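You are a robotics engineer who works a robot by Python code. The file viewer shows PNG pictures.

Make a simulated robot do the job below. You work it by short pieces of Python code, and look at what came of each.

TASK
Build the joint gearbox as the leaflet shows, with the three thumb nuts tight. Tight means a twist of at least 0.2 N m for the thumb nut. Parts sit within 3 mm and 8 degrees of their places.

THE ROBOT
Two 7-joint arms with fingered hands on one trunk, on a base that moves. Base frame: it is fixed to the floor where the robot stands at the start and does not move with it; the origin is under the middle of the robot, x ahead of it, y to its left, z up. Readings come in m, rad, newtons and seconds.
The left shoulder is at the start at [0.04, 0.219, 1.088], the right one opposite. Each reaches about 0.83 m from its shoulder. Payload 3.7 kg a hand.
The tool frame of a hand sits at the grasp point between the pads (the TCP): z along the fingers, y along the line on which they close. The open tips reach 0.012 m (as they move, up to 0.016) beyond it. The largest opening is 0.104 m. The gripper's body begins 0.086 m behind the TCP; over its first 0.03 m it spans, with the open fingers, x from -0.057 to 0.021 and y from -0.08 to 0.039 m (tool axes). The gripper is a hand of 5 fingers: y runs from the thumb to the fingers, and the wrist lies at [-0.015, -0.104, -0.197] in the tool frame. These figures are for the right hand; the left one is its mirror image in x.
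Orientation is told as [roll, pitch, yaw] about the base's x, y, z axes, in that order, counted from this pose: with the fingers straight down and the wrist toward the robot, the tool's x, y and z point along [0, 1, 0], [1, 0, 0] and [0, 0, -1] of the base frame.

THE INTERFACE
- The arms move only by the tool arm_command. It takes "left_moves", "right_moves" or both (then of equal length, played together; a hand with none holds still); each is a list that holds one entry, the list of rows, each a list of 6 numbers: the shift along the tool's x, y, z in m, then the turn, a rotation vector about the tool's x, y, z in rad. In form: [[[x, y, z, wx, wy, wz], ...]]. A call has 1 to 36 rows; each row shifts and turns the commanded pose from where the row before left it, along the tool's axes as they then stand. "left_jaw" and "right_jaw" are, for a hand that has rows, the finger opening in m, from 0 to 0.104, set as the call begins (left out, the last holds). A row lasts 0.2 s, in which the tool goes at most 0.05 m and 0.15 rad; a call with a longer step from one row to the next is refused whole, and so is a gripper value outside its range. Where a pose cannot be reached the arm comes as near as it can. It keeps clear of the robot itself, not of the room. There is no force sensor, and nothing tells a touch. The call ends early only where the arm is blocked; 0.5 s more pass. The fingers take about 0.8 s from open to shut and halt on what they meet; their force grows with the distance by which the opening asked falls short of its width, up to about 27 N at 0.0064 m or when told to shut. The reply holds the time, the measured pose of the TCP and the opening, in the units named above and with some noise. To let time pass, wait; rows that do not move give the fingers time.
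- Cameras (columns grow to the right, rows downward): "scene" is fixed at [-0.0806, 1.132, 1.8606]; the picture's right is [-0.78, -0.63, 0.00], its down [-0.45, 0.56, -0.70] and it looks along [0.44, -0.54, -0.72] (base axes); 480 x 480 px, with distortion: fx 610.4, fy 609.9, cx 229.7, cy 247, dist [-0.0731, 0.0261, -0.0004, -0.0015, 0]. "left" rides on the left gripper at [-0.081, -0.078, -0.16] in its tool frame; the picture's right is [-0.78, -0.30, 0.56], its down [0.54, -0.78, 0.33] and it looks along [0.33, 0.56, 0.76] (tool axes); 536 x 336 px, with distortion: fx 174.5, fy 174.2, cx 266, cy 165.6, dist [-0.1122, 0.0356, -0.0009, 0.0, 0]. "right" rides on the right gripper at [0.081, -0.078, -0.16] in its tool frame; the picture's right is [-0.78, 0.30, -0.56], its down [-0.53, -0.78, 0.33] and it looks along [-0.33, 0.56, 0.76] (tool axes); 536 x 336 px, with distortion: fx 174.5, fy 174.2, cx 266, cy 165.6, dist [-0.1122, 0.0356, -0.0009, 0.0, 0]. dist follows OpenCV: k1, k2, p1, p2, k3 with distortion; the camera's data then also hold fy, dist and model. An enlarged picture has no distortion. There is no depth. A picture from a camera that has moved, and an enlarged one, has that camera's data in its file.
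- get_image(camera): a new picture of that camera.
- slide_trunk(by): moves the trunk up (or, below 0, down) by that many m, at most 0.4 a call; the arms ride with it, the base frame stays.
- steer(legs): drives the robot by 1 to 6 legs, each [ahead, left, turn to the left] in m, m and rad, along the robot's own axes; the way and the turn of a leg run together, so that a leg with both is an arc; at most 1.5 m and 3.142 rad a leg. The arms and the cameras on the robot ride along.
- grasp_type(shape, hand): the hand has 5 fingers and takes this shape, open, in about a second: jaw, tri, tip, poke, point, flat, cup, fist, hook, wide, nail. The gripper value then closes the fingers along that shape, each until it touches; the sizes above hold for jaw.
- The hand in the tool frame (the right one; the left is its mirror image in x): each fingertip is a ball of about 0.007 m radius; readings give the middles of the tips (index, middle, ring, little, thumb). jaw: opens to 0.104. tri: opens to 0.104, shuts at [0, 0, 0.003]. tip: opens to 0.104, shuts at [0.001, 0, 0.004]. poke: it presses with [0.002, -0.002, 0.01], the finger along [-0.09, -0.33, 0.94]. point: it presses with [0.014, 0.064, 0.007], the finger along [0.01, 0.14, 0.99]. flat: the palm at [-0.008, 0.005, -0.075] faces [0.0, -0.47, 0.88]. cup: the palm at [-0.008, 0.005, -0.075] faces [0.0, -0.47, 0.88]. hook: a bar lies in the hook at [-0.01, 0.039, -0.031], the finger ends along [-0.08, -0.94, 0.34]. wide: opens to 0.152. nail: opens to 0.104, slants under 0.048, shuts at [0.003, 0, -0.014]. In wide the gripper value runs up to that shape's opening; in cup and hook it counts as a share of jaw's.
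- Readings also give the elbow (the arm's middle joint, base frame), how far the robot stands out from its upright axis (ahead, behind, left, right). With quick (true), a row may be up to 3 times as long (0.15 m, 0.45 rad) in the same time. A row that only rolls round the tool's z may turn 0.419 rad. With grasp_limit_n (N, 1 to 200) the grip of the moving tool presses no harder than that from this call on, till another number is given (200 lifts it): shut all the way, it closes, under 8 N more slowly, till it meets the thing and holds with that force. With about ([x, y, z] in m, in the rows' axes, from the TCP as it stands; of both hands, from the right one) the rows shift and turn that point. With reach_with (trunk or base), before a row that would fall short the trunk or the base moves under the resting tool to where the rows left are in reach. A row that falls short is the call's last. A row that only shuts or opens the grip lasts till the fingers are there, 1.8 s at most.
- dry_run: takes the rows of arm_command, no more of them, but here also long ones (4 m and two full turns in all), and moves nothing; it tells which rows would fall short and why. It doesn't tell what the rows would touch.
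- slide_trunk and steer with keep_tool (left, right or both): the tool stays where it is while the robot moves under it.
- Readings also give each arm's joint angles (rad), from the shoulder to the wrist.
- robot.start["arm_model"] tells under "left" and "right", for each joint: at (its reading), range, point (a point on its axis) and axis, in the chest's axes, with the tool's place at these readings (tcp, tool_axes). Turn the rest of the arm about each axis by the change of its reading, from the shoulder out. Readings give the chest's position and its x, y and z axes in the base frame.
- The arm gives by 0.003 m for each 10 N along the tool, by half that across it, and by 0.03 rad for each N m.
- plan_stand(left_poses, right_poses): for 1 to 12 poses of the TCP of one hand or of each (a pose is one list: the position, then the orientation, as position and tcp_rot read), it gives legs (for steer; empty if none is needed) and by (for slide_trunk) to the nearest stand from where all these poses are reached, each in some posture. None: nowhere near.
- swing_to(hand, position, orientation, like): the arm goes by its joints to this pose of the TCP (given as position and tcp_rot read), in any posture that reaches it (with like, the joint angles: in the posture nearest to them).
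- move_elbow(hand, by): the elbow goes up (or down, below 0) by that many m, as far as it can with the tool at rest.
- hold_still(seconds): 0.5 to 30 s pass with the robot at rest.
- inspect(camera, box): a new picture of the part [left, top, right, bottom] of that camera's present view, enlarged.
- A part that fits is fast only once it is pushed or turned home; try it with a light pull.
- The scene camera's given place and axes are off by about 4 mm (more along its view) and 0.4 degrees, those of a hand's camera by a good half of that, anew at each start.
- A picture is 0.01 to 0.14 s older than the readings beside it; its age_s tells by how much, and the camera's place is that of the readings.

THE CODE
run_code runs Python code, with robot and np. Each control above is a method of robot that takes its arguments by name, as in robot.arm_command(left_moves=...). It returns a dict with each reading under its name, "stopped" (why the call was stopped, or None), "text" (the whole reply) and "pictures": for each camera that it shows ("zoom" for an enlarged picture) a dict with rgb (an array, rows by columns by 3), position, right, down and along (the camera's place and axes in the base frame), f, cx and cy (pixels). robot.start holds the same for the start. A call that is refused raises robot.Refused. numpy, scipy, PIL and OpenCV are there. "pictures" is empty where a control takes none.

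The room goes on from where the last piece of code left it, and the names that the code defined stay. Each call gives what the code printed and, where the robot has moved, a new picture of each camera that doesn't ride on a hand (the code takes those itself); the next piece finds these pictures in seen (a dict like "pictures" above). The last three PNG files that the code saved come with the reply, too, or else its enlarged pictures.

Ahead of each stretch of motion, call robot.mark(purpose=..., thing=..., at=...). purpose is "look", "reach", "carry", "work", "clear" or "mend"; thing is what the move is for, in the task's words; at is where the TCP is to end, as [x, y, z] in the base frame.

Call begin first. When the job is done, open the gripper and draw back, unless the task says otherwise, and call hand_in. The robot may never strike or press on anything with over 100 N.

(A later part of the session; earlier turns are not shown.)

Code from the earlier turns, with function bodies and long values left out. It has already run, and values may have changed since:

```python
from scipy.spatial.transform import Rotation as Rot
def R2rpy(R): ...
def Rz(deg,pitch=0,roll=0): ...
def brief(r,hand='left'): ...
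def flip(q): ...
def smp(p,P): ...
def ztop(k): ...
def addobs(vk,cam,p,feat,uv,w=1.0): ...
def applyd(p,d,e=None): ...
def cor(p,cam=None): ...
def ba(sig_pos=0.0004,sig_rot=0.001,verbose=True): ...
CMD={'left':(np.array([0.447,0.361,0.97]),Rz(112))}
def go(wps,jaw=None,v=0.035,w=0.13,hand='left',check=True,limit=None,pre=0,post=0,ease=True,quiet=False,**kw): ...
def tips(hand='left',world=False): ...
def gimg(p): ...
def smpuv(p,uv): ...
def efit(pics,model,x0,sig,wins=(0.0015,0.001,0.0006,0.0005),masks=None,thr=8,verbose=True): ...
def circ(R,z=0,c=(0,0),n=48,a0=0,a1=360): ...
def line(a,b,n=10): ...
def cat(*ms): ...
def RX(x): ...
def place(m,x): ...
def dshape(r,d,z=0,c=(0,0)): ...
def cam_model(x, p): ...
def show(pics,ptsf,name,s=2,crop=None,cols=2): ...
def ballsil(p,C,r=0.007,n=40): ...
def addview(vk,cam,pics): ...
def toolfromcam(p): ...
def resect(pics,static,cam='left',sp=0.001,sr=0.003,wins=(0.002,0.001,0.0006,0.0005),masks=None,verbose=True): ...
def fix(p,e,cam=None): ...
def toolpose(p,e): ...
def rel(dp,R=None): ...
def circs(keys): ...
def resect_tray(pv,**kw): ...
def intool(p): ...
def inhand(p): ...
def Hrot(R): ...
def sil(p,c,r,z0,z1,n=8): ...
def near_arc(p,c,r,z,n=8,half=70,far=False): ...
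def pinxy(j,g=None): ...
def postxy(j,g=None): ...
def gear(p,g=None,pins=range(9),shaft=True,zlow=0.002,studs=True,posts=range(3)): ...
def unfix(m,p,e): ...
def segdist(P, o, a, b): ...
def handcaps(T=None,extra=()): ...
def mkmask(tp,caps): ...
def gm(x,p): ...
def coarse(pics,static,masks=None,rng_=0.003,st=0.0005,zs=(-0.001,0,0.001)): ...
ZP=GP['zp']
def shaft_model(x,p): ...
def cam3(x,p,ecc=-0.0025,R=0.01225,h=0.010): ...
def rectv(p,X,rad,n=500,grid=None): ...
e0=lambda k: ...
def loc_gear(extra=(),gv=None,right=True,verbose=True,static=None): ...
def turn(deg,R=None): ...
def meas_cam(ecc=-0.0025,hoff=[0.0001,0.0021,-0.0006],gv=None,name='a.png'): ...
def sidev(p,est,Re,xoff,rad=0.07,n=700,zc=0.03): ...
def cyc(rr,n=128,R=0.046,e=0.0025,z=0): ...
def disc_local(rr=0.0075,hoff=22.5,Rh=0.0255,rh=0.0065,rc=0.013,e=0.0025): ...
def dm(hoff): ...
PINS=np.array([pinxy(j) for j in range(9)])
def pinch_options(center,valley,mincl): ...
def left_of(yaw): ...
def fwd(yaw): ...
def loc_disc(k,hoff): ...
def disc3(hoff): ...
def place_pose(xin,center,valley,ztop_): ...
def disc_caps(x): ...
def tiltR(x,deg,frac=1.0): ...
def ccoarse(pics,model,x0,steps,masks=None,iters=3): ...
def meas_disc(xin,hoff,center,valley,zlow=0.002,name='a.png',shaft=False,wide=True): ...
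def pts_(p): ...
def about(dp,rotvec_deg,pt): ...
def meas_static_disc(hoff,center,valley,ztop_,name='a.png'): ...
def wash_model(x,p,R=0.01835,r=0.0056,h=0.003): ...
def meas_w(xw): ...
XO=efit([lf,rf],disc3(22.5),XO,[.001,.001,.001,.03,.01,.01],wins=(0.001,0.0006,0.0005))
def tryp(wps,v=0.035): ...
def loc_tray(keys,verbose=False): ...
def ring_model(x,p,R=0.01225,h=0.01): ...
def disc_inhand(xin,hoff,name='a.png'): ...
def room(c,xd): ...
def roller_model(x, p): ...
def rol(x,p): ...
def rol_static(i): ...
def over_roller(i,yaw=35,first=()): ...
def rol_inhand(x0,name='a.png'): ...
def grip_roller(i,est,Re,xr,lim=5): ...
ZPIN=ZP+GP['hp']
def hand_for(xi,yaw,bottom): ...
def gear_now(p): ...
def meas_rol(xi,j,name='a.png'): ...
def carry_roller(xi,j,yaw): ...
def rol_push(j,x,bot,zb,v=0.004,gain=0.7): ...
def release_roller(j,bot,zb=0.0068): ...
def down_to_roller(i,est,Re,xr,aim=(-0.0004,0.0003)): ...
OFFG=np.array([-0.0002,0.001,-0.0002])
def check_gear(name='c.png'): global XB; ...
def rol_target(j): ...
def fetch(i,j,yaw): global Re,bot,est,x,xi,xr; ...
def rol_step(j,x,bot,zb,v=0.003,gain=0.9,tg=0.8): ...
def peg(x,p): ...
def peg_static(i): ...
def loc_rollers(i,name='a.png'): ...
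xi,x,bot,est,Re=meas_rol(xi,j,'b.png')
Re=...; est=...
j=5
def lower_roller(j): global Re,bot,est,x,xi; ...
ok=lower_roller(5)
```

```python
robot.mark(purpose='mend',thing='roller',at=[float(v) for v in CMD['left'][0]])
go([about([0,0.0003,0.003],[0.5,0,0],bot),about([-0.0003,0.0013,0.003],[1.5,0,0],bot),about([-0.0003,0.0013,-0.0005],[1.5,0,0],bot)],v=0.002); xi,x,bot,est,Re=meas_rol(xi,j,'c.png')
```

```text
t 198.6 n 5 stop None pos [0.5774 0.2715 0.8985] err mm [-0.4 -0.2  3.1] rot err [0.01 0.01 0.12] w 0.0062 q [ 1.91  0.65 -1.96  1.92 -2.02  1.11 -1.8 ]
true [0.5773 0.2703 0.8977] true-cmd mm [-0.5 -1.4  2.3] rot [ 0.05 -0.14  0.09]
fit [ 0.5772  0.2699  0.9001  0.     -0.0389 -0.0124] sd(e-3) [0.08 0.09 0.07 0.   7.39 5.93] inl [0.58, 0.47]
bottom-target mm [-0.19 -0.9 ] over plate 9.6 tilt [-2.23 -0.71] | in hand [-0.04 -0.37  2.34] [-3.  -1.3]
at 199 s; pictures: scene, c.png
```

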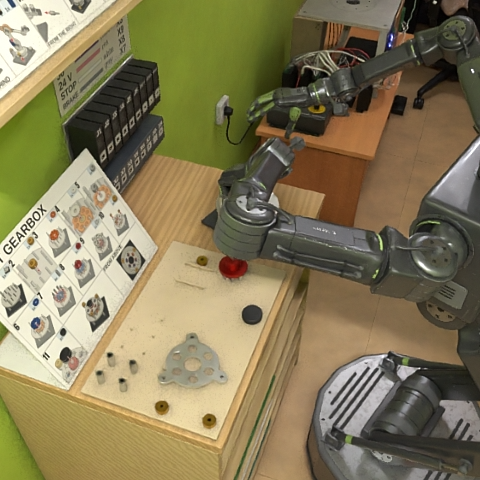

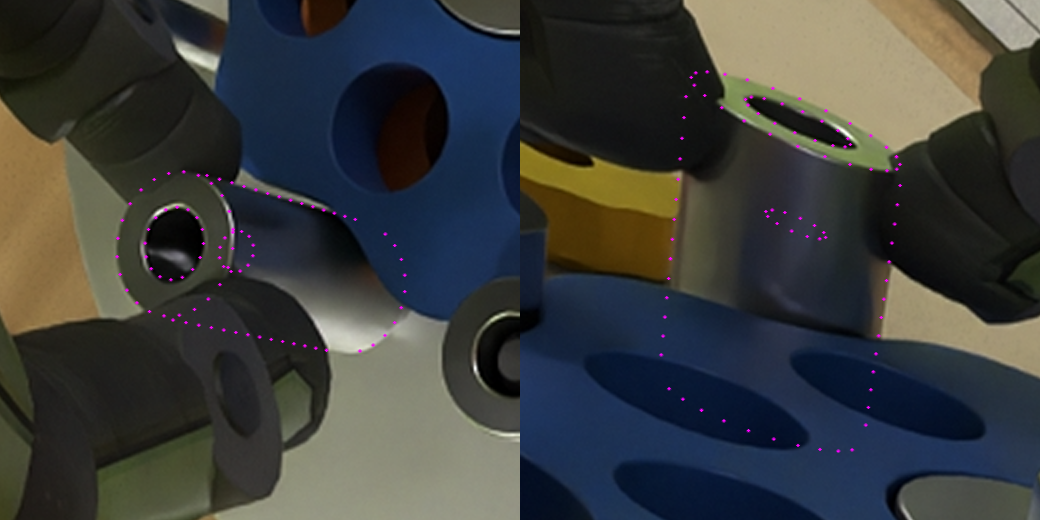

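```python
go([rel([0.0002,-0.0003,0.0035]),rel([0.0008,-0.0019,0.0035])],v=0.002); xi,x,bot,est,Re=meas_rol(xi,j,'c.png'); print(x[:2]-PINS[j],bot[:2]-PINS[j])
```

```text
t 199.4 n 4 stop None pos [0.5774 0.2704 0.9011] err mm [-1.2  0.6  2.2] rot err [0.08 0.17 0.12] w 0.0059 q [ 1.91  0.64 -1.95  1.92 -2.01  1.11 -1.8 ]
true [0.5775 0.2701 0.8993] true-cmd mm [-1.1  0.3  0.3] rot [0.01 0.11 0.13]
fit [ 0.5775  0.2699  0.9003  0.     -0.025   0.0009] sd(e-3) [0.07 0.09 0.08 0.   7.39 5.16] inl [0.58, 0.5]
bottom-target mm [-0.35 -0.49] over plate 9.77 tilt [-1.43  0.05] | in hand [-0.01 -0.24  1.  ] [-2.2 -0.7]
[-0.0004  0.0008] [-0.0004 -0.    ]
at 199 s; pictures: scene, c.png
```

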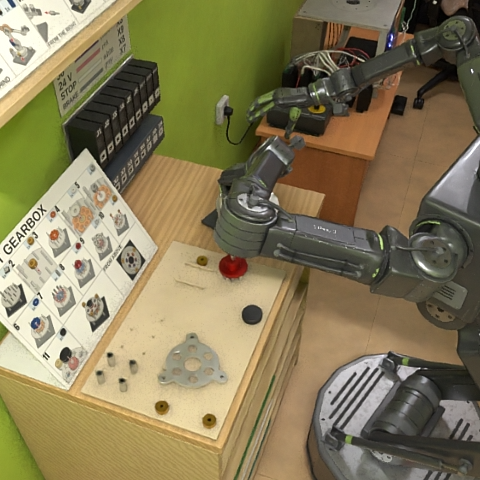

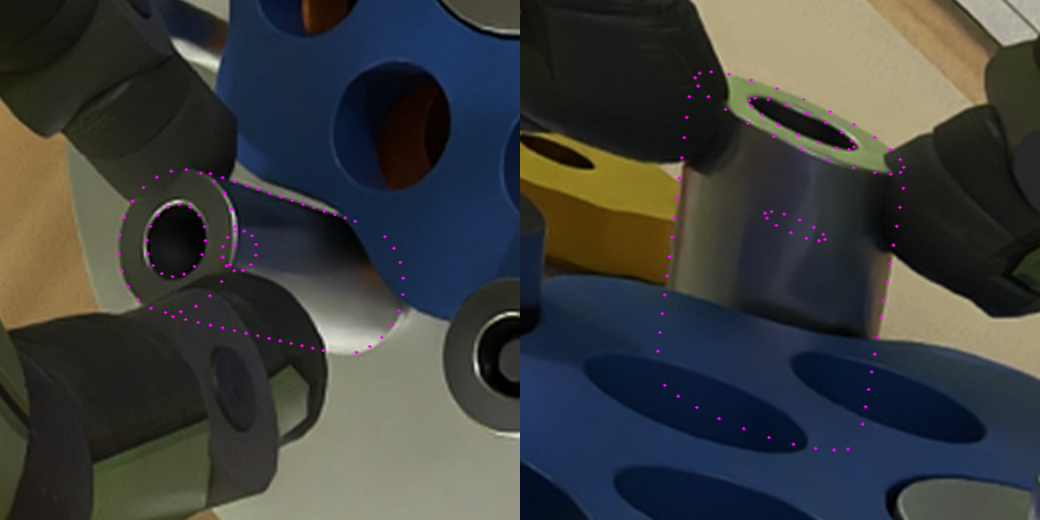

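```python
go([rel([0.0005,-0.0017,0.001])],v=0.002,post=1); xi,x,bot,est,Re=meas_rol(xi,j,'c.png'); print(x[:2]-PINS[j],bot[:2]-PINS[j])
```

```text
t 200.1 n 3 stop None pos [0.5797 0.268  0.9013] err mm [ 0.6 -0.1  1.4] rot err [0.08 0.17 0.12] w 0.0059 q [ 1.91  0.64 -1.95  1.92 -2.01  1.11 -1.8 ]
true [0.5782 0.2681 0.9005] true-cmd mm [-0.9 -0.1  0.5] rot [0.05 0.07 0.14]
fit [0.5782 0.2679 0.9014 0.     0.0482 0.009 ] sd(e-3) [0.07 0.1  0.08 0.   7.14 4.74] inl [0.58, 0.51]
bottom-target mm [ 0.13 -0.11] over plate 10.91 tilt [2.76 0.52] | in hand [ 0.02 -0.11  0.91] [1.9 0.2]
[ 0.0003 -0.0012] [0.     0.0004]
at 200 s; pictures: scene, c.png
```

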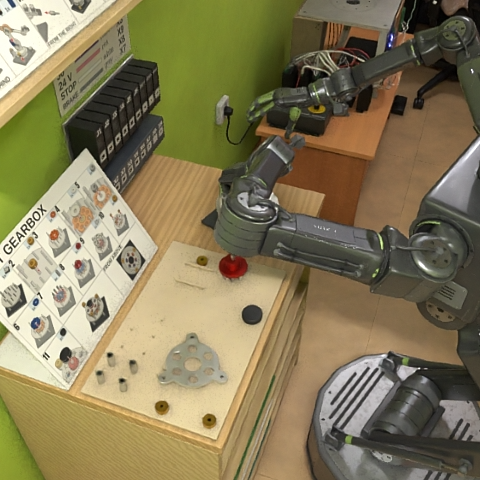

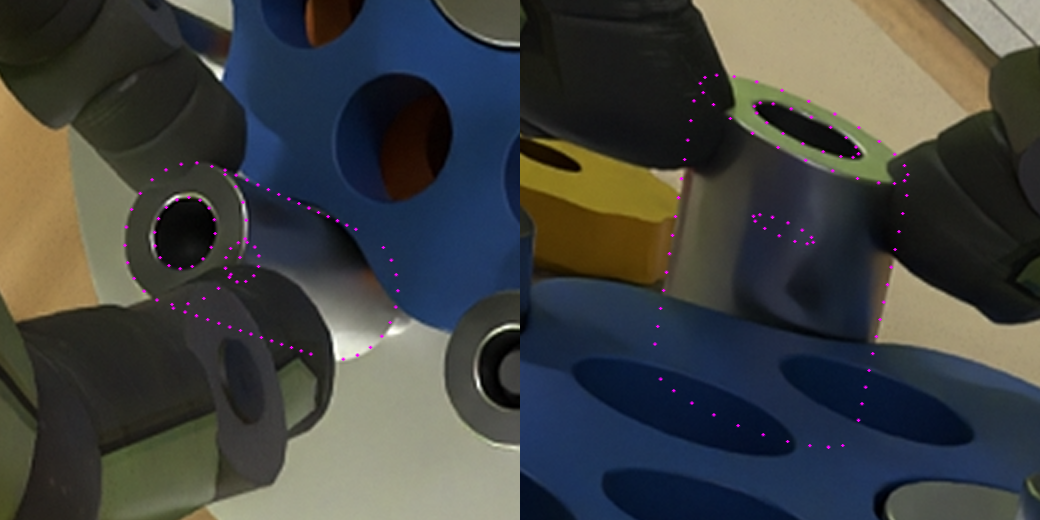

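```python
robot.mark(purpose='carry',thing='roller',at=[float(v) for v in CMD['left'][0]-[0,0,0.0035]])
go([rel([0,0.0001,-0.0035])],v=0.002); xi,x,bot,est,Re=meas_rol(xi,j,'c.png'); print(x[:2]-PINS[j],bot[:2]-PINS[j])
```

```text
t 200.8 n 2 stop None pos [0.5798 0.2694 0.8988] err mm [0.7 1.2 2.4] rot err [0.08 0.17 0.12] w 0.0058 q [ 1.91  0.64 -1.95  1.91 -2.01  1.11 -1.8 ]
true [0.5789 0.268  0.8984] true-cmd mm [-0.2 -0.2  2. ] rot [-0.01  0.08  0.1 ]
fit [0.5787 0.2681 0.8994 0.     0.0588 0.0313] sd(e-3) [0.07 0.09 0.08 0.   7.32 5.29] inl [0.58, 0.5]
bottom-target mm [-0.1   0.37] over plate 9.02 tilt [3.37 1.79] | in hand [-0.17  0.1   1.03] [2.5 1.5]
[ 0.0008 -0.001 ] [-0.0002  0.0008]
at 201 s; pictures: scene, c.png
```

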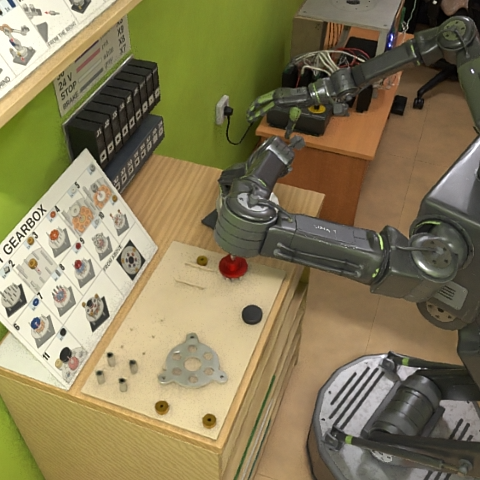

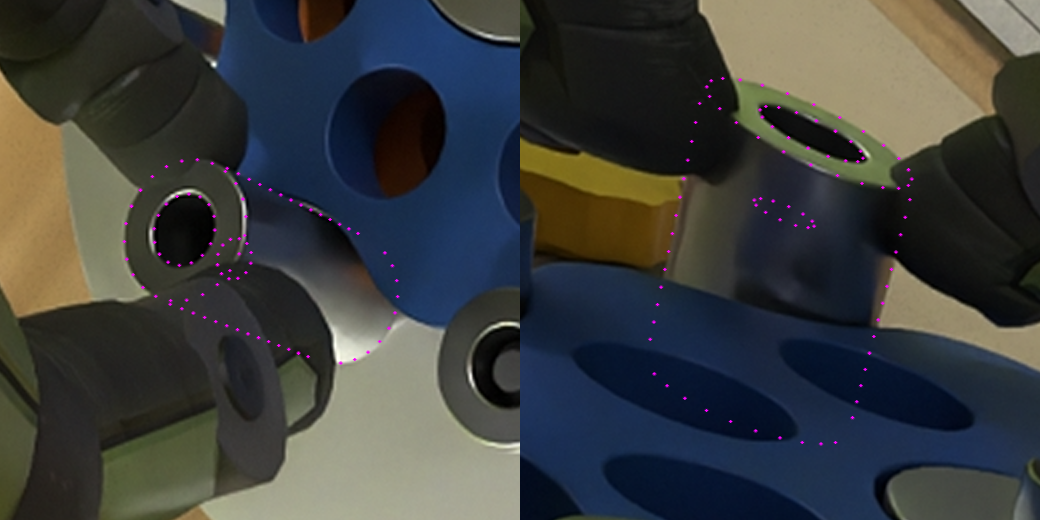

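```python
go([rel([-0.0003,0.0005,-0.0016])],v=0.002); xi,x,bot,est,Re=meas_rol(xi,j,'b.png')
if bot[2]-ZP<0.0085:
    first=release_roller(j,bot,0.008); est,Re,xr=over_roller(3,first=first); _=check_gear()
```

```text
t 201.3 n 1 stop None pos [0.5801 0.269  0.8961] err mm [1.3 0.3 1.3] rot err [0.08 0.17 0.12] w 0.0058 q [ 1.9   0.64 -1.96  1.92 -2.02  1.11 -1.8 ]
true [0.5785 0.2681 0.8961] true-cmd mm [-0.3 -0.6  1.3] rot [-0.    0.12  0.09]
fit [0.5784 0.2681 0.8971 0.     0.0565 0.017 ] sd(e-3) [0.07 0.1  0.08 0.   7.69 5.45] inl [0.54, 0.5]
bottom-target mm [0.03 0.3 ] over plate 6.68 tilt [3.23 0.97] | in hand [-0.14 -0.01  0.98] [2.4 0.6]
t 206.8 n 17 stop None pos [0.4911 0.7278 0.8632] err mm [-1.2  0.2  2.2] rot err [ 0.19 -0.07  0.12] w 0.0261 q [ 1.92  1.63 -1.98  1.74 -2.09  1.05 -2.27]
[[ 0.0002  0.021   0.0044]
 [-0.001  -0.0219  0.0029]]
views [3, 2, 7, 6] true [0.4915 0.7265 0.8621] true-cmd [-0.8 -1.1  1.1] roller-known [ 0. -0.] roller in hand [  0.6  -0.4 -21.1]
blue [-0.68  2.09] 0.21 room [np.float64(7.54), np.float64(7.94), np.float64(8.37), np.float64(8.73), np.float64(8.72), np.float64(7.75), np.float64(7.18), np.float64(7.08), np.float64(7.23)]
at 207 s; pictures: scene, b.png, a.png, c.png
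```

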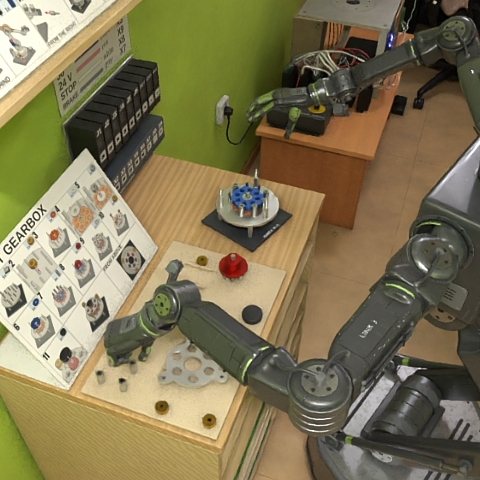

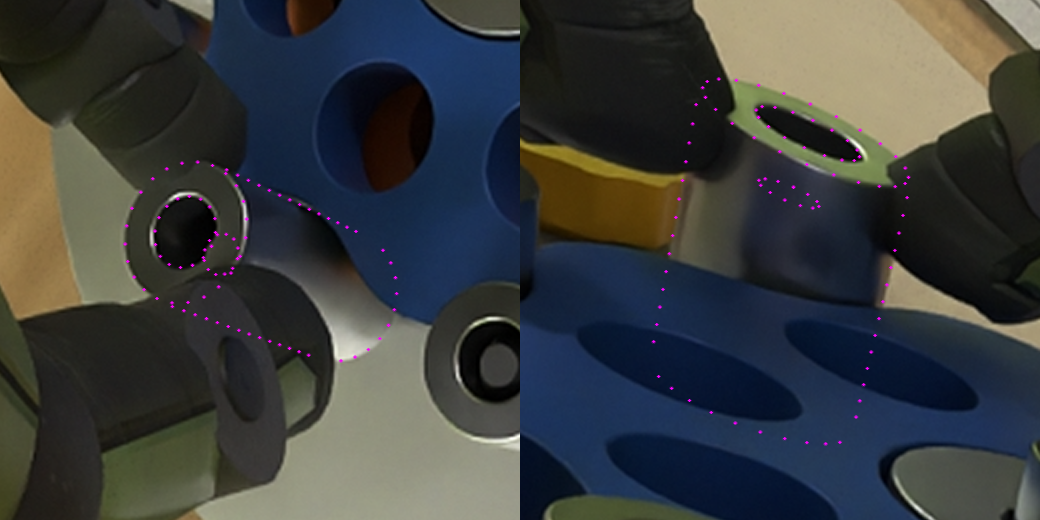

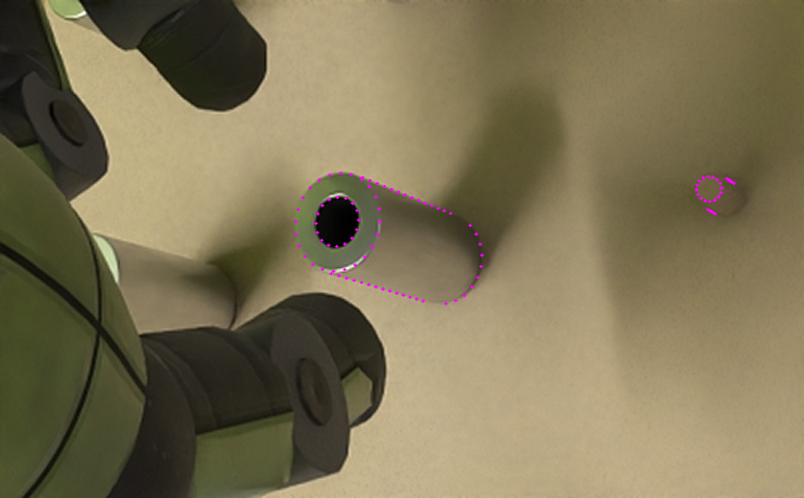

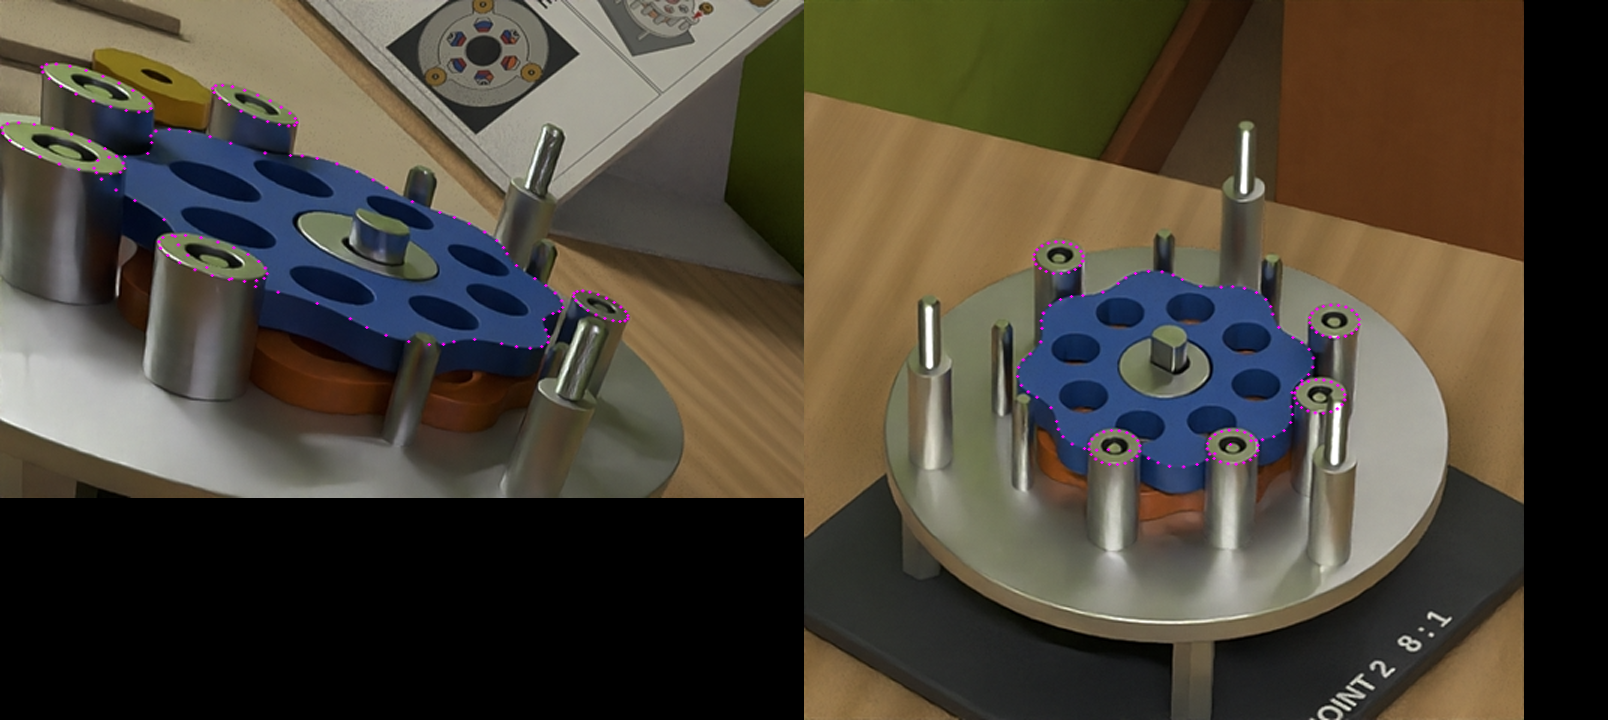

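```python
def tilt_for(j):
    d,n=room(PINS[j],XO); k=np.radians(2.0) if d<0.0075 else 0.0
    return np.array([k*n[1],-k*n[0]])
def rol_step(j,x,bot,zb,v=0.003,gain=1.0,tg=0.8):
    d=(rol_target(j)-bot[:2])*gain; dz=ZP+zb-bot[2]; e=np.degrees(tilt_for(j)-x[4:])*tg; rv=[e[0],e[1],0]
    top=ZPIN+0.001-bot[2]
    go([about([d[0],d[1],min(0,max(top,-0.003))],rv,bot),about([d[0],d[1],dz],rv,bot)],v=v)
def carry_roller(xi,j,yaw):
    B=np.r_[rol_target(j),ZPIN+0.004]; hov,Rp=hand_for(xi,yaw,B); Rw=Rot.from_rotvec(np.r_[tilt_for(j),0]).as_matrix(); hov=B+Rw@(hov-B); Rp=Rw@Rp
    p,R=CMD['left']; y0=np.degrees(R2rpy(R)[2])
    robot.mark(purpose='carry',thing='roller',at=[float(v) for v in hov-[0,0,0.026]])
    m1=0.8*p+0.2*hov; m1[2]=0.93; m2=0.35*p+0.65*hov; m2[2]=0.968; u=(p-hov)*[1,1,0]; u/=np.linalg.norm(u)
    go([(m1,Rz(y0+0.2*(yaw-y0))),(m2,Rz(y0+0.7*(yaw-y0))),(hov+u*0.014+[0,0,0.037],Rp),(hov+OFFG+[0,0,0.016],Rp),(hov+OFFG,Rp)],v=0.036,post=2)
    return meas_rol(xi,j)
j=4; print(room(PINS[4],XO),room(PINS[3],XO),np.degrees(tilt_for(4)))
fetch(3,j,65); print(rol_target(j)-PINS[j])
```

```text
(np.float64(0.0071590063841111716), array([0.2809, 0.9597])) (np.float64(0.007381518161171371), array([0.7118, 0.7023])) [ 1.9195 -0.5618]
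t 208.1 n 5 stop None pos [0.4926 0.7263 0.8403] err mm [ 0.2 -1.4  1.4] rot err [0.13 0.02 0.12] w 0.0261 q [ 1.87  1.62 -2.01  1.73 -2.12  0.98 -2.22]
views [3, 2, 7, 6] true [0.4931 0.7257 0.8398] true-cmd [ 0.7 -2.   0.9] roller-known [-0. -0.] roller in hand [-0.1  1.2  1.2]
t 208.5 n 1 stop None pos [0.4928 0.7282 0.8411] err mm [ 0.9 -0.3  2.2] rot err [0.09 0.07 0.07] w 0.0261 q [ 1.87  1.62 -2.01  1.73 -2.11  0.98 -2.23]
views [3, 2, 7, 6] true [0.4927 0.7264 0.8394] true-cmd [ 0.8 -2.1  0.5] roller-known [ 0. -0.] roller in hand [-0.2  0.4  1.6]
t 210.0 n 1 stop None pos [0.4929 0.7283 0.8412] err mm [ 1.  -0.2  2.3] rot err [ 0.08 -0.01  0.07] w 0.0069 q [ 1.87  1.62 -2.01  1.73 -2.11  0.98 -2.22]
[[-0.0011  0.0121  0.005 ]
 [ 0.     -0.0112  0.0024]]
t 211.5 n 5 stop None pos [0.4917 0.7282 0.8837] err mm [-0.2 -0.3  2.8] rot err [ 0.08 -0.01  0.07] w 0.0052 q [ 1.92  1.63 -1.92  1.74 -2.06  1.11 -2.31]
in hand mm [ 0.88 -0.26  1.6 ] tilt [0.58 2.33] w 0.0052
t 216.0 n 18 stop None pos [0.6105 0.268  0.9244] err mm [ 2.  -0.6  0.9] rot err [-0.04  0.08 -0.13] w 0.0059 q [ 1.91  0.19 -1.98  1.43 -1.73  1.76 -0.87]
true [0.6087 0.2665 0.923 ] true-cmd mm [ 0.3 -2.1 -0.6] rot [ 0.04  0.03 -0.24]
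fit [ 0.6097  0.2665  0.9244  0.      0.0424 -0.0305] sd(e-3) [0.07 0.13 0.12 0.   5.65 3.58] inl [0.67, 0.36]
bottom-target mm [ 1.12 -1.32] over plate 33.91 tilt [ 2.43 -1.75] | in hand [ 0.53 -0.82  1.36] [-0.3  1.4]
[0.0001 0.0004]
at 216 s; pictures: scene, b.png, a.png
```

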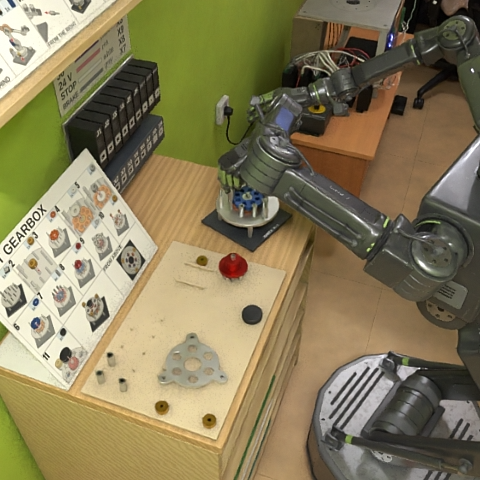

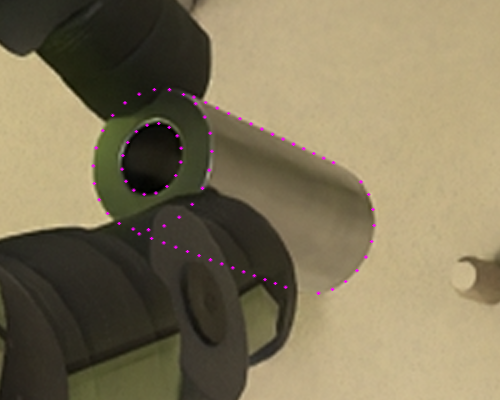

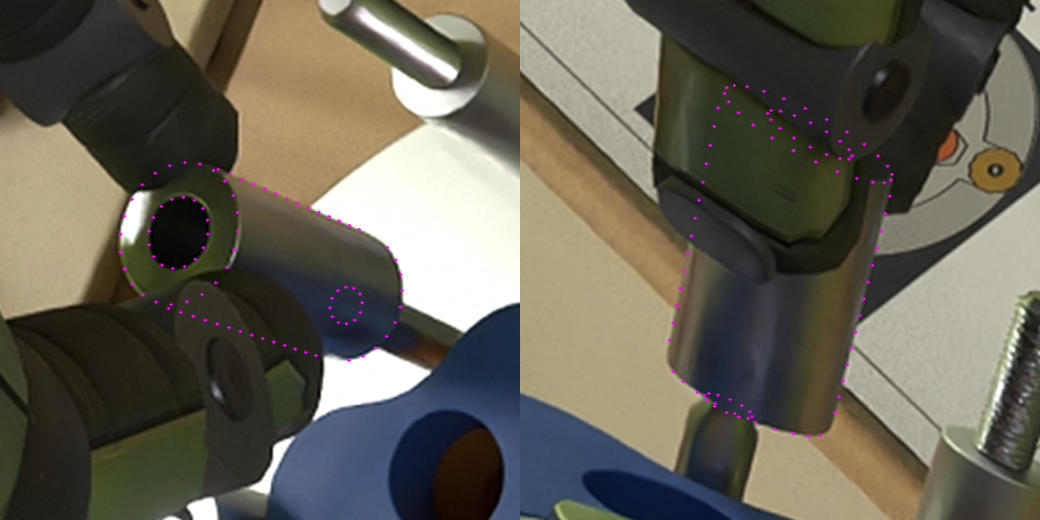

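```python
rol_step(j,x,bot,0.0245,gain=0.9); xi,x,bot,est,Re=meas_rol(xi,j); print(x[:2]-PINS[j],bot[:2]-PINS[j])
```

```text
t 217.3 n 5 stop None pos [0.6086 0.2696 0.9166] err mm [ 0.7 -0.4  2.4] rot err [-0.17 -0.25 -0.34] w 0.0059 q [ 1.9   0.19 -1.98  1.43 -1.73  1.75 -0.87]
true [0.6083 0.268  0.9151] true-cmd mm [ 0.4 -2.   1. ] rot [ 0.03 -0.18 -0.24]
fit [ 0.6093  0.2679  0.9167  0.      0.0356 -0.0162] sd(e-3) [0.07 0.13 0.12 0.   5.8  3.46] inl [0.68, 0.38]
bottom-target mm [ 0.31 -0.15] over plate 26.25 tilt [ 2.04 -0.93] | in hand [ 0.48 -0.93  1.56] [-0.2  1.4]
[-0.0001 -0.0009] [0.0004 0.0003]
at 217 s; pictures: scene, a.png
```

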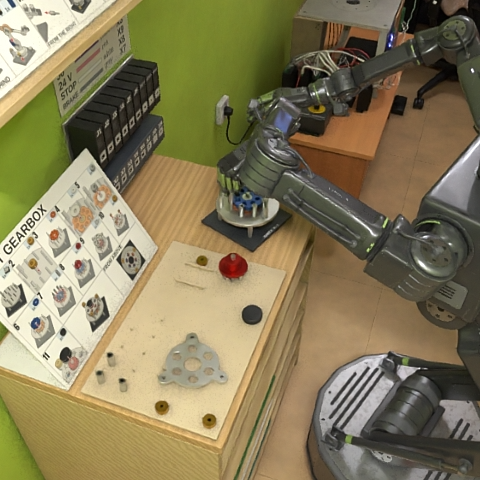

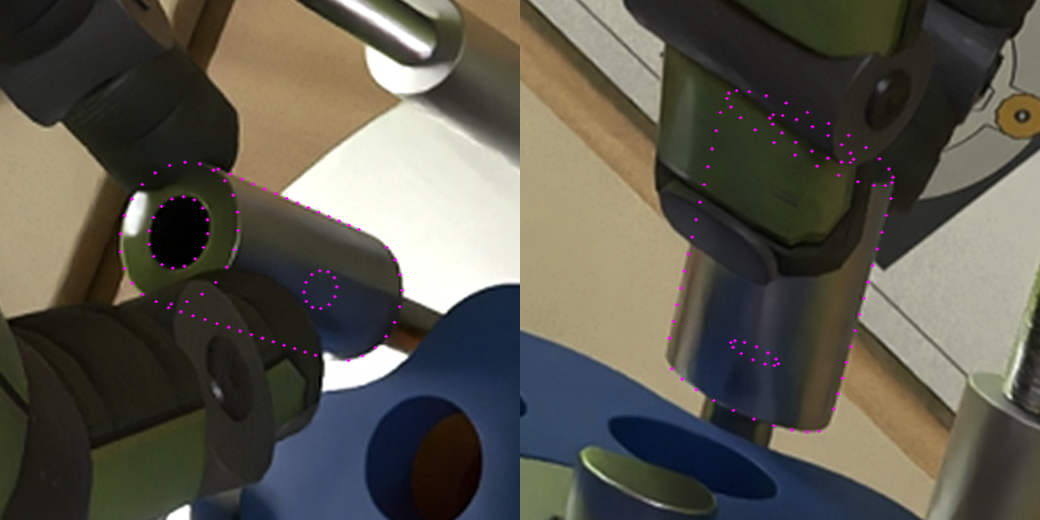

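```python
go([rel([-0.0002,0.0002,ZP+0.012-bot[2]])],v=0.0045); xi,x,bot,est,Re=meas_rol(xi,j,'a.png'); print(x[:2]-PINS[j],bot[:2]-PINS[j])
n=room(PINS[j],XO)[1]
if (bot[:2]-PINS[j])@n>0.0001:
    go([rel([0,0,ZP+0.0072-bot[2]])],v=0.003); xi,x,bot,est,Re=meas_rol(xi,j,'b.png'); print(x[:2]-PINS[j],bot[:2]-PINS[j])
```

```text
t 218.5 n 5 stop None pos [0.6089 0.269  0.9015] err mm [ 1.2 -1.2  1.6] rot err [-0.09 -0.09 -0.27] w 0.0069 q [ 1.87  0.19 -2.    1.43 -1.75  1.74 -0.86]
true [0.6086 0.2685 0.9019] true-cmd mm [ 0.8 -1.6  2. ] rot [ 0.02 -0.11 -0.24]
fit [0.61   0.2686 0.9035 0.     0.0164 0.0065] sd(e-3) [ 0.07  0.17  0.2   0.   10.82  4.04] inl [0.58, 0.18]
bottom-target mm [ 0.25 -0.09] over plate 12.98 tilt [0.94 0.37] | in hand [ 0.73 -1.22  1.54] [0.4 2.9]
[ 0.0006 -0.0002] [0.0004 0.0003]
t 219.3 n 2 stop None pos [0.6089 0.2702 0.8963] err mm [1.2 0.  2.2] rot err [-0.12 -0.14 -0.27] w 0.007 q [ 1.86  0.19 -2.    1.43 -1.75  1.73 -0.84]
true [0.6081 0.2685 0.8952] true-cmd mm [ 0.3 -1.7  1.1] rot [-0.06 -0.21 -0.22]
fit [ 0.6094  0.2686  0.8966  0.      0.0124 -0.0106] sd(e-3) [ 0.07  0.19  0.23  0.   12.48  5.25] inl [0.55, 0.12]
bottom-target mm [ 0.26 -0.17] over plate 6.13 tilt [ 0.71 -0.61] | in hand [ 0.81 -1.14  1.35] [-0.4  2.7]
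[ 0.     -0.0001] [0.0004 0.0003]
at 219 s; pictures: scene, a.png, b.png
```

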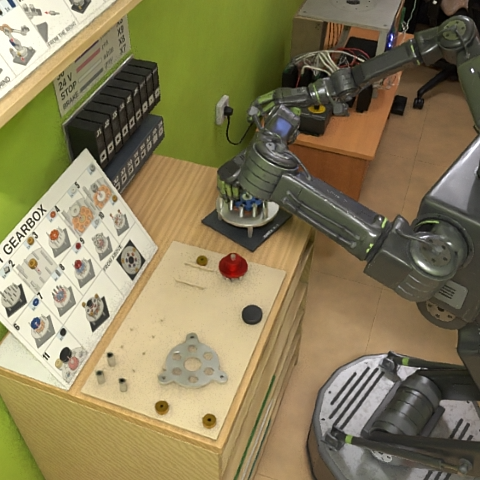

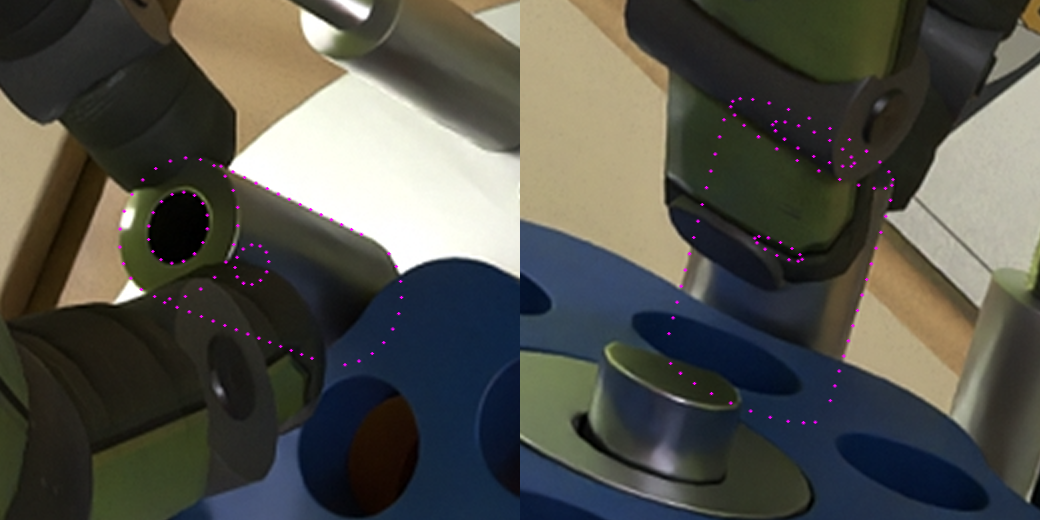

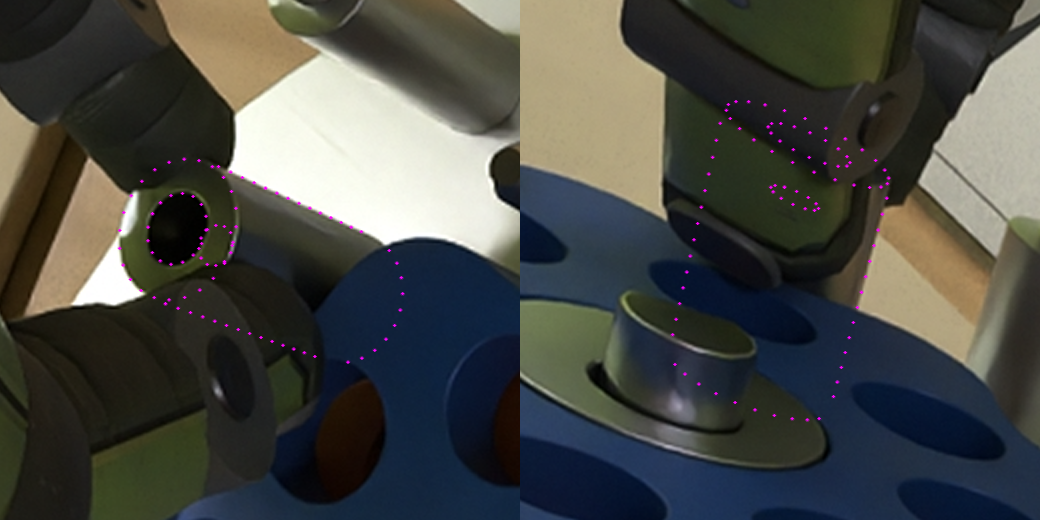

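```python
first=release_roller(j,bot,0.008); est,Re,xr=over_roller(7,first=first); _=check_gear()
```

```text
t 225.0 n 17 stop None pos [0.5395 0.7414 0.8622] err mm [-0.2 -2.1  1.2] rot err [ 0.    0.   -0.11] w 0.0252 q [ 1.99  1.46 -2.13  1.52 -1.99  0.95 -2.3 ]
[[ 0.0001  0.021   0.0042]
 [ 0.0002 -0.0222  0.0036]]
views [7, 6, 3, 2] true [0.5396 0.7411 0.8614] true-cmd [-0.1 -2.4  0.4] roller-known [-0.   0.1] roller in hand [  0.8   1.2 -20.4]
blue [-0.7  2.1] 0.22 room [np.float64(7.55), np.float64(7.96), np.float64(8.39), np.float64(8.75), np.float64(8.73), np.float64(7.73), np.float64(7.16), np.float64(7.06), np.float64(7.23)]
at 225 s; pictures: scene, a.png, c.png
```

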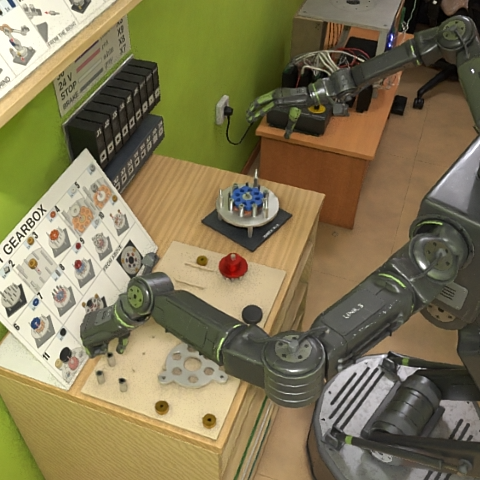

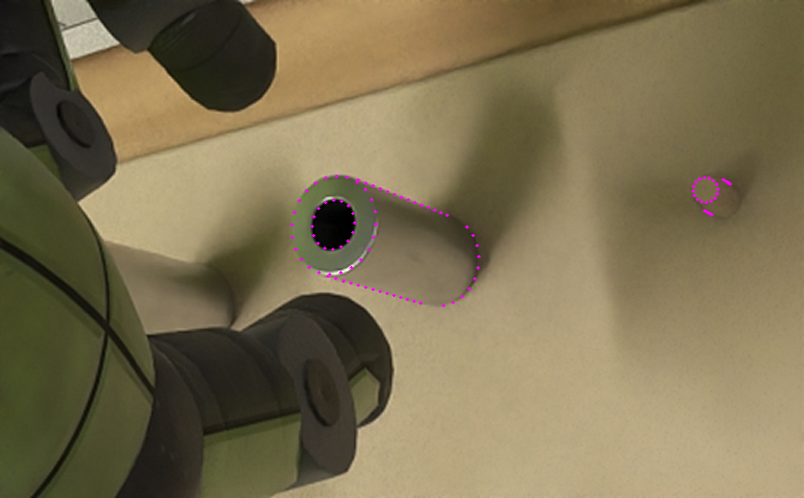

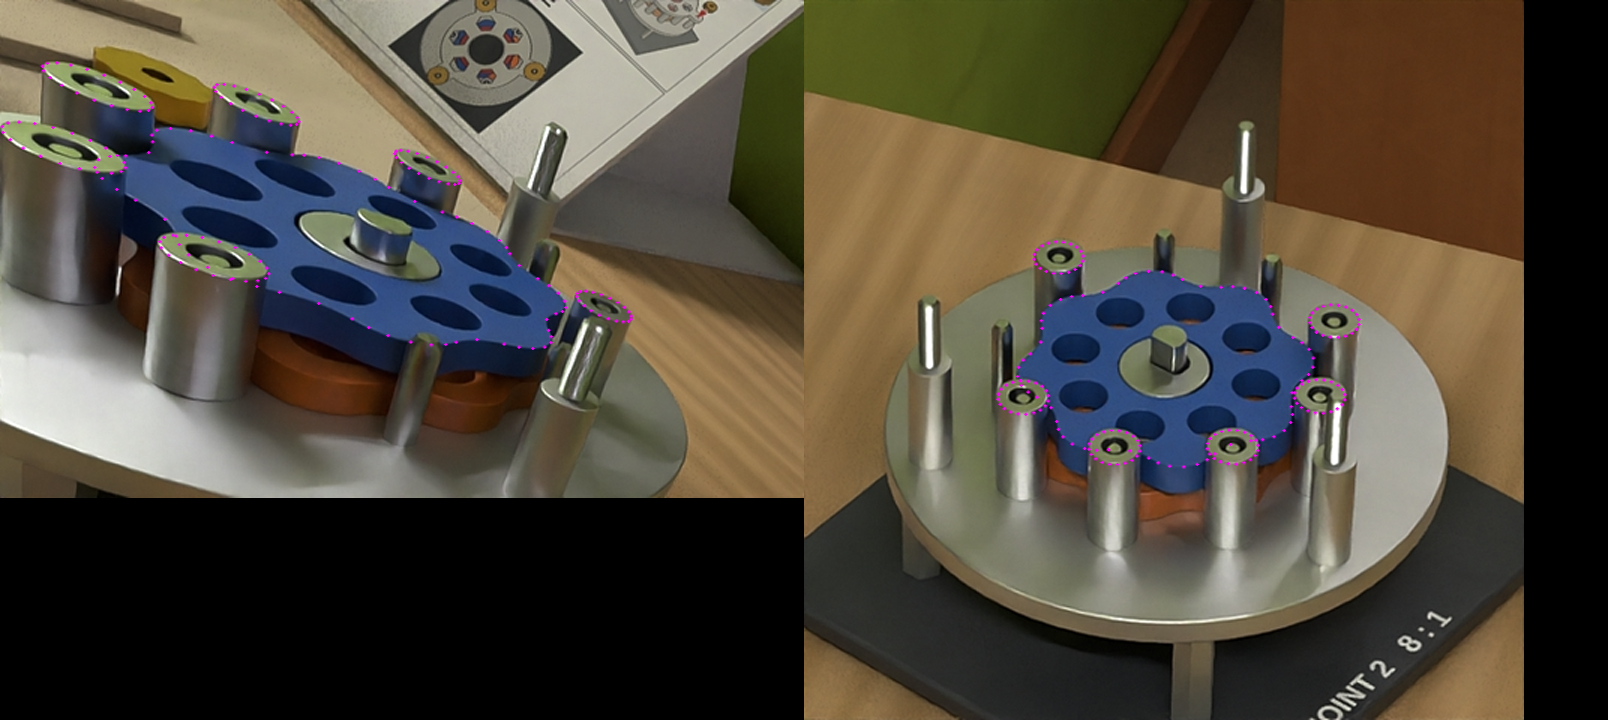

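```python
j=3
fetch(7,j,25); print(rol_target(j)-PINS[j])
```

```text
t 225.8 n 3 stop None pos [0.5395 0.7442 0.841 ] err mm [0.  0.  1.8] rot err [-0.07  0.09 -0.11] w 0.0252 q [ 1.94  1.45 -2.15  1.51 -2.01  0.89 -2.27]
views [7, 6, 3, 2] true [0.5396 0.742  0.8399] true-cmd [ 0.1 -2.2  0.7] roller-known [-0.  0.] roller in hand [0.3 0.4 1.1]
t 226.9 n 1 stop None pos [0.5393 0.7437 0.8413] err mm [-0.2 -0.5  2.1] rot err [-0.05 -0.03 -0.11] w 0.006 q [ 1.94  1.45 -2.15  1.52 -2.01  0.89 -2.26]
[[-0.0013  0.0107  0.0044]
 [ 0.     -0.0139  0.0033]]
t 228.2 n 5 stop None pos [0.5389 0.7432 0.8829] err mm [-0.6 -1.   1.7] rot err [-0.05 -0.03 -0.11] w 0.0033 q [ 2.    1.47 -2.08  1.52 -1.97  1.01 -2.34]
in hand mm [-0.81  0.23  1.11] tilt [0.45 1.71] w 0.0033
t 232.7 n 19 stop None pos [0.6332 0.2485 0.9269] err mm [-0.1 -0.3  2.8] rot err [-0.19  0.15  0.06] w 0.0023 q [ 1.92  0.36 -1.94  1.63 -1.97  1.4  -1.38]
true [0.6319 0.2475 0.9255] true-cmd mm [-1.4 -1.3  1.4] rot [-0.06  0.22  0.1 ]
fit [ 0.6309  0.2472  0.926   0.      0.023  -0.0458] sd(e-3) [0.08 0.13 0.11 0.   5.59 4.25] inl [0.59, 0.55]
bottom-target mm [-1.05 -0.53] over plate 35.55 tilt [ 1.32 -2.62] | in hand [-1.02  0.12  0.54] [-0.2  0.4]
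[0.0002 0.0002]
at 233 s; pictures: scene, b.png, a.png
```

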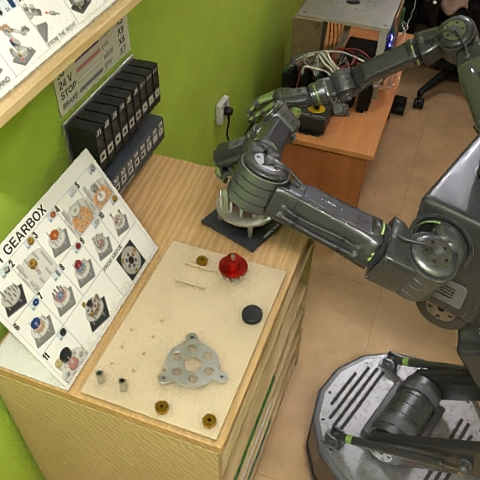

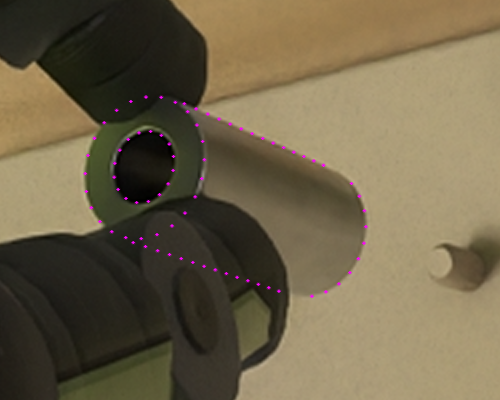

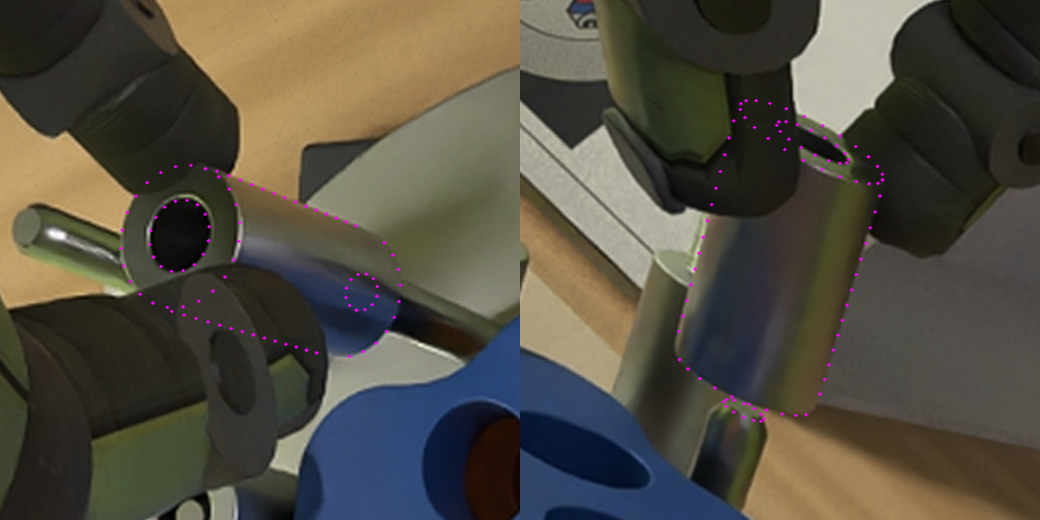

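```python
def lower_roller(j):
    global xi,x,bot,est,Re
    z0=xi[2]; dO,n=room(PINS[j],XO)
    rol_step(j,x,bot,0.0245,gain=0.9); xi,x,bot,est,Re=meas_rol(xi,j,'a.png')
    d=rol_target(j)-bot[:2]
    if abs(xi[2]-z0)>0.0012 or np.linalg.norm(d)>0.0009 or bot[2]-ZP>0.0275: print('CHECK'); return False
    if dO>0.008:
        go([rel([0.7*d[0],0.7*d[1],-0.002]),rel([0.7*d[0],0.7*d[1],ZP+0.0078-bot[2]])],v=0.0045); xi,x,bot,est,Re=meas_rol(xi,j,'b.png'); return bot[2]-ZP<0.0095
    go([rel([0.7*d[0],0.7*d[1],-0.002]),rel([0.7*d[0],0.7*d[1],ZP+0.012-bot[2]])],v=0.0045); xi,x,bot,est,Re=meas_rol(xi,j,'b.png'); print(x[:2]-PINS[j],bot[:2]-PINS[j])
    if abs(xi[2]-z0)>0.0012 or (bot[:2]-PINS[j])@n+dO<0.0073 or bot[2]-ZP>0.0145: print('CHECK'); return False
    go([rel([0,0,ZP+0.0075-bot[2]])],v=0.003); xi,x,bot,est,Re=meas_rol(xi,j,'c.png')
    return bot[2]-ZP<0.009
ok=lower_roller(3); print(ok)
```

```text
t 234.0 n 5 stop None pos [0.6341 0.2485 0.9153] err mm [-0.7 -0.8  2.2] rot err [0.16 0.33 0.33] w 0.0022 q [ 1.9   0.35 -1.95  1.6  -1.96  1.4  -1.4 ]
true [0.6346 0.2477 0.9149] true-cmd mm [-0.2 -1.5  1.8] rot [0.23 0.32 0.07]
fit [ 0.6336  0.2472  0.9156  0.      0.0227 -0.0034] sd(e-3) [0.08 0.14 0.12 0.   5.7  4.21] inl [0.62, 0.55]
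bottom-target mm [ 0.24 -0.56] over plate 25.15 tilt [ 1.3  -0.19] | in hand [-1.11 -0.07  0.81] [0.1 1.8]
t 235.3 n 5 stop None pos [0.6348 0.2499 0.9028] err mm [0.2 0.3 2.9] rot err [0.13 0.26 0.16] w 0.0022 q [ 1.88  0.35 -1.96  1.6  -1.99  1.38 -1.38]
true [0.6342 0.2492 0.9008] true-cmd mm [-0.5 -0.4  0.9] rot [0.19 0.34 0.09]
fit [ 0.6332  0.2487  0.9013  0.     -0.0208 -0.0204] sd(e-3) [0.08 0.15 0.14 0.   7.15 5.3 ] inl [0.59, 0.44]
bottom-target mm [ 0.4  -0.35] over plate 10.81 tilt [-1.19 -1.17] | in hand [-1.07  0.01  0.49] [-2.6  2. ]
[-0.0001  0.0005] [ 0.0006 -0.0002]
t 235.9 n 2 stop None pos [0.6351 0.249  0.8995] err mm [ 0.5 -0.6  2.9] rot err [0.16 0.2  0.04] w 0.0022 q [ 1.87  0.34 -1.97  1.6  -2.    1.38 -1.37]
true [0.6347 0.2487 0.8979] true-cmd mm [ 0.1 -0.9  1.3] rot [0.23 0.27 0.1 ]
fit [ 0.6335  0.2483  0.8983  0.      0.0015 -0.0064] sd(e-3) [ 0.08  0.15  0.13  0.   10.77  6.82] inl [0.56, 0.35]
bottom-target mm [ 0.26 -0.11] over plate 7.85 tilt [ 0.08 -0.37] | in hand [-1.26  0.12  0.49] [-1.1  2.2]
True
at 236 s; pictures: scene, a.png, b.png, c.png
```

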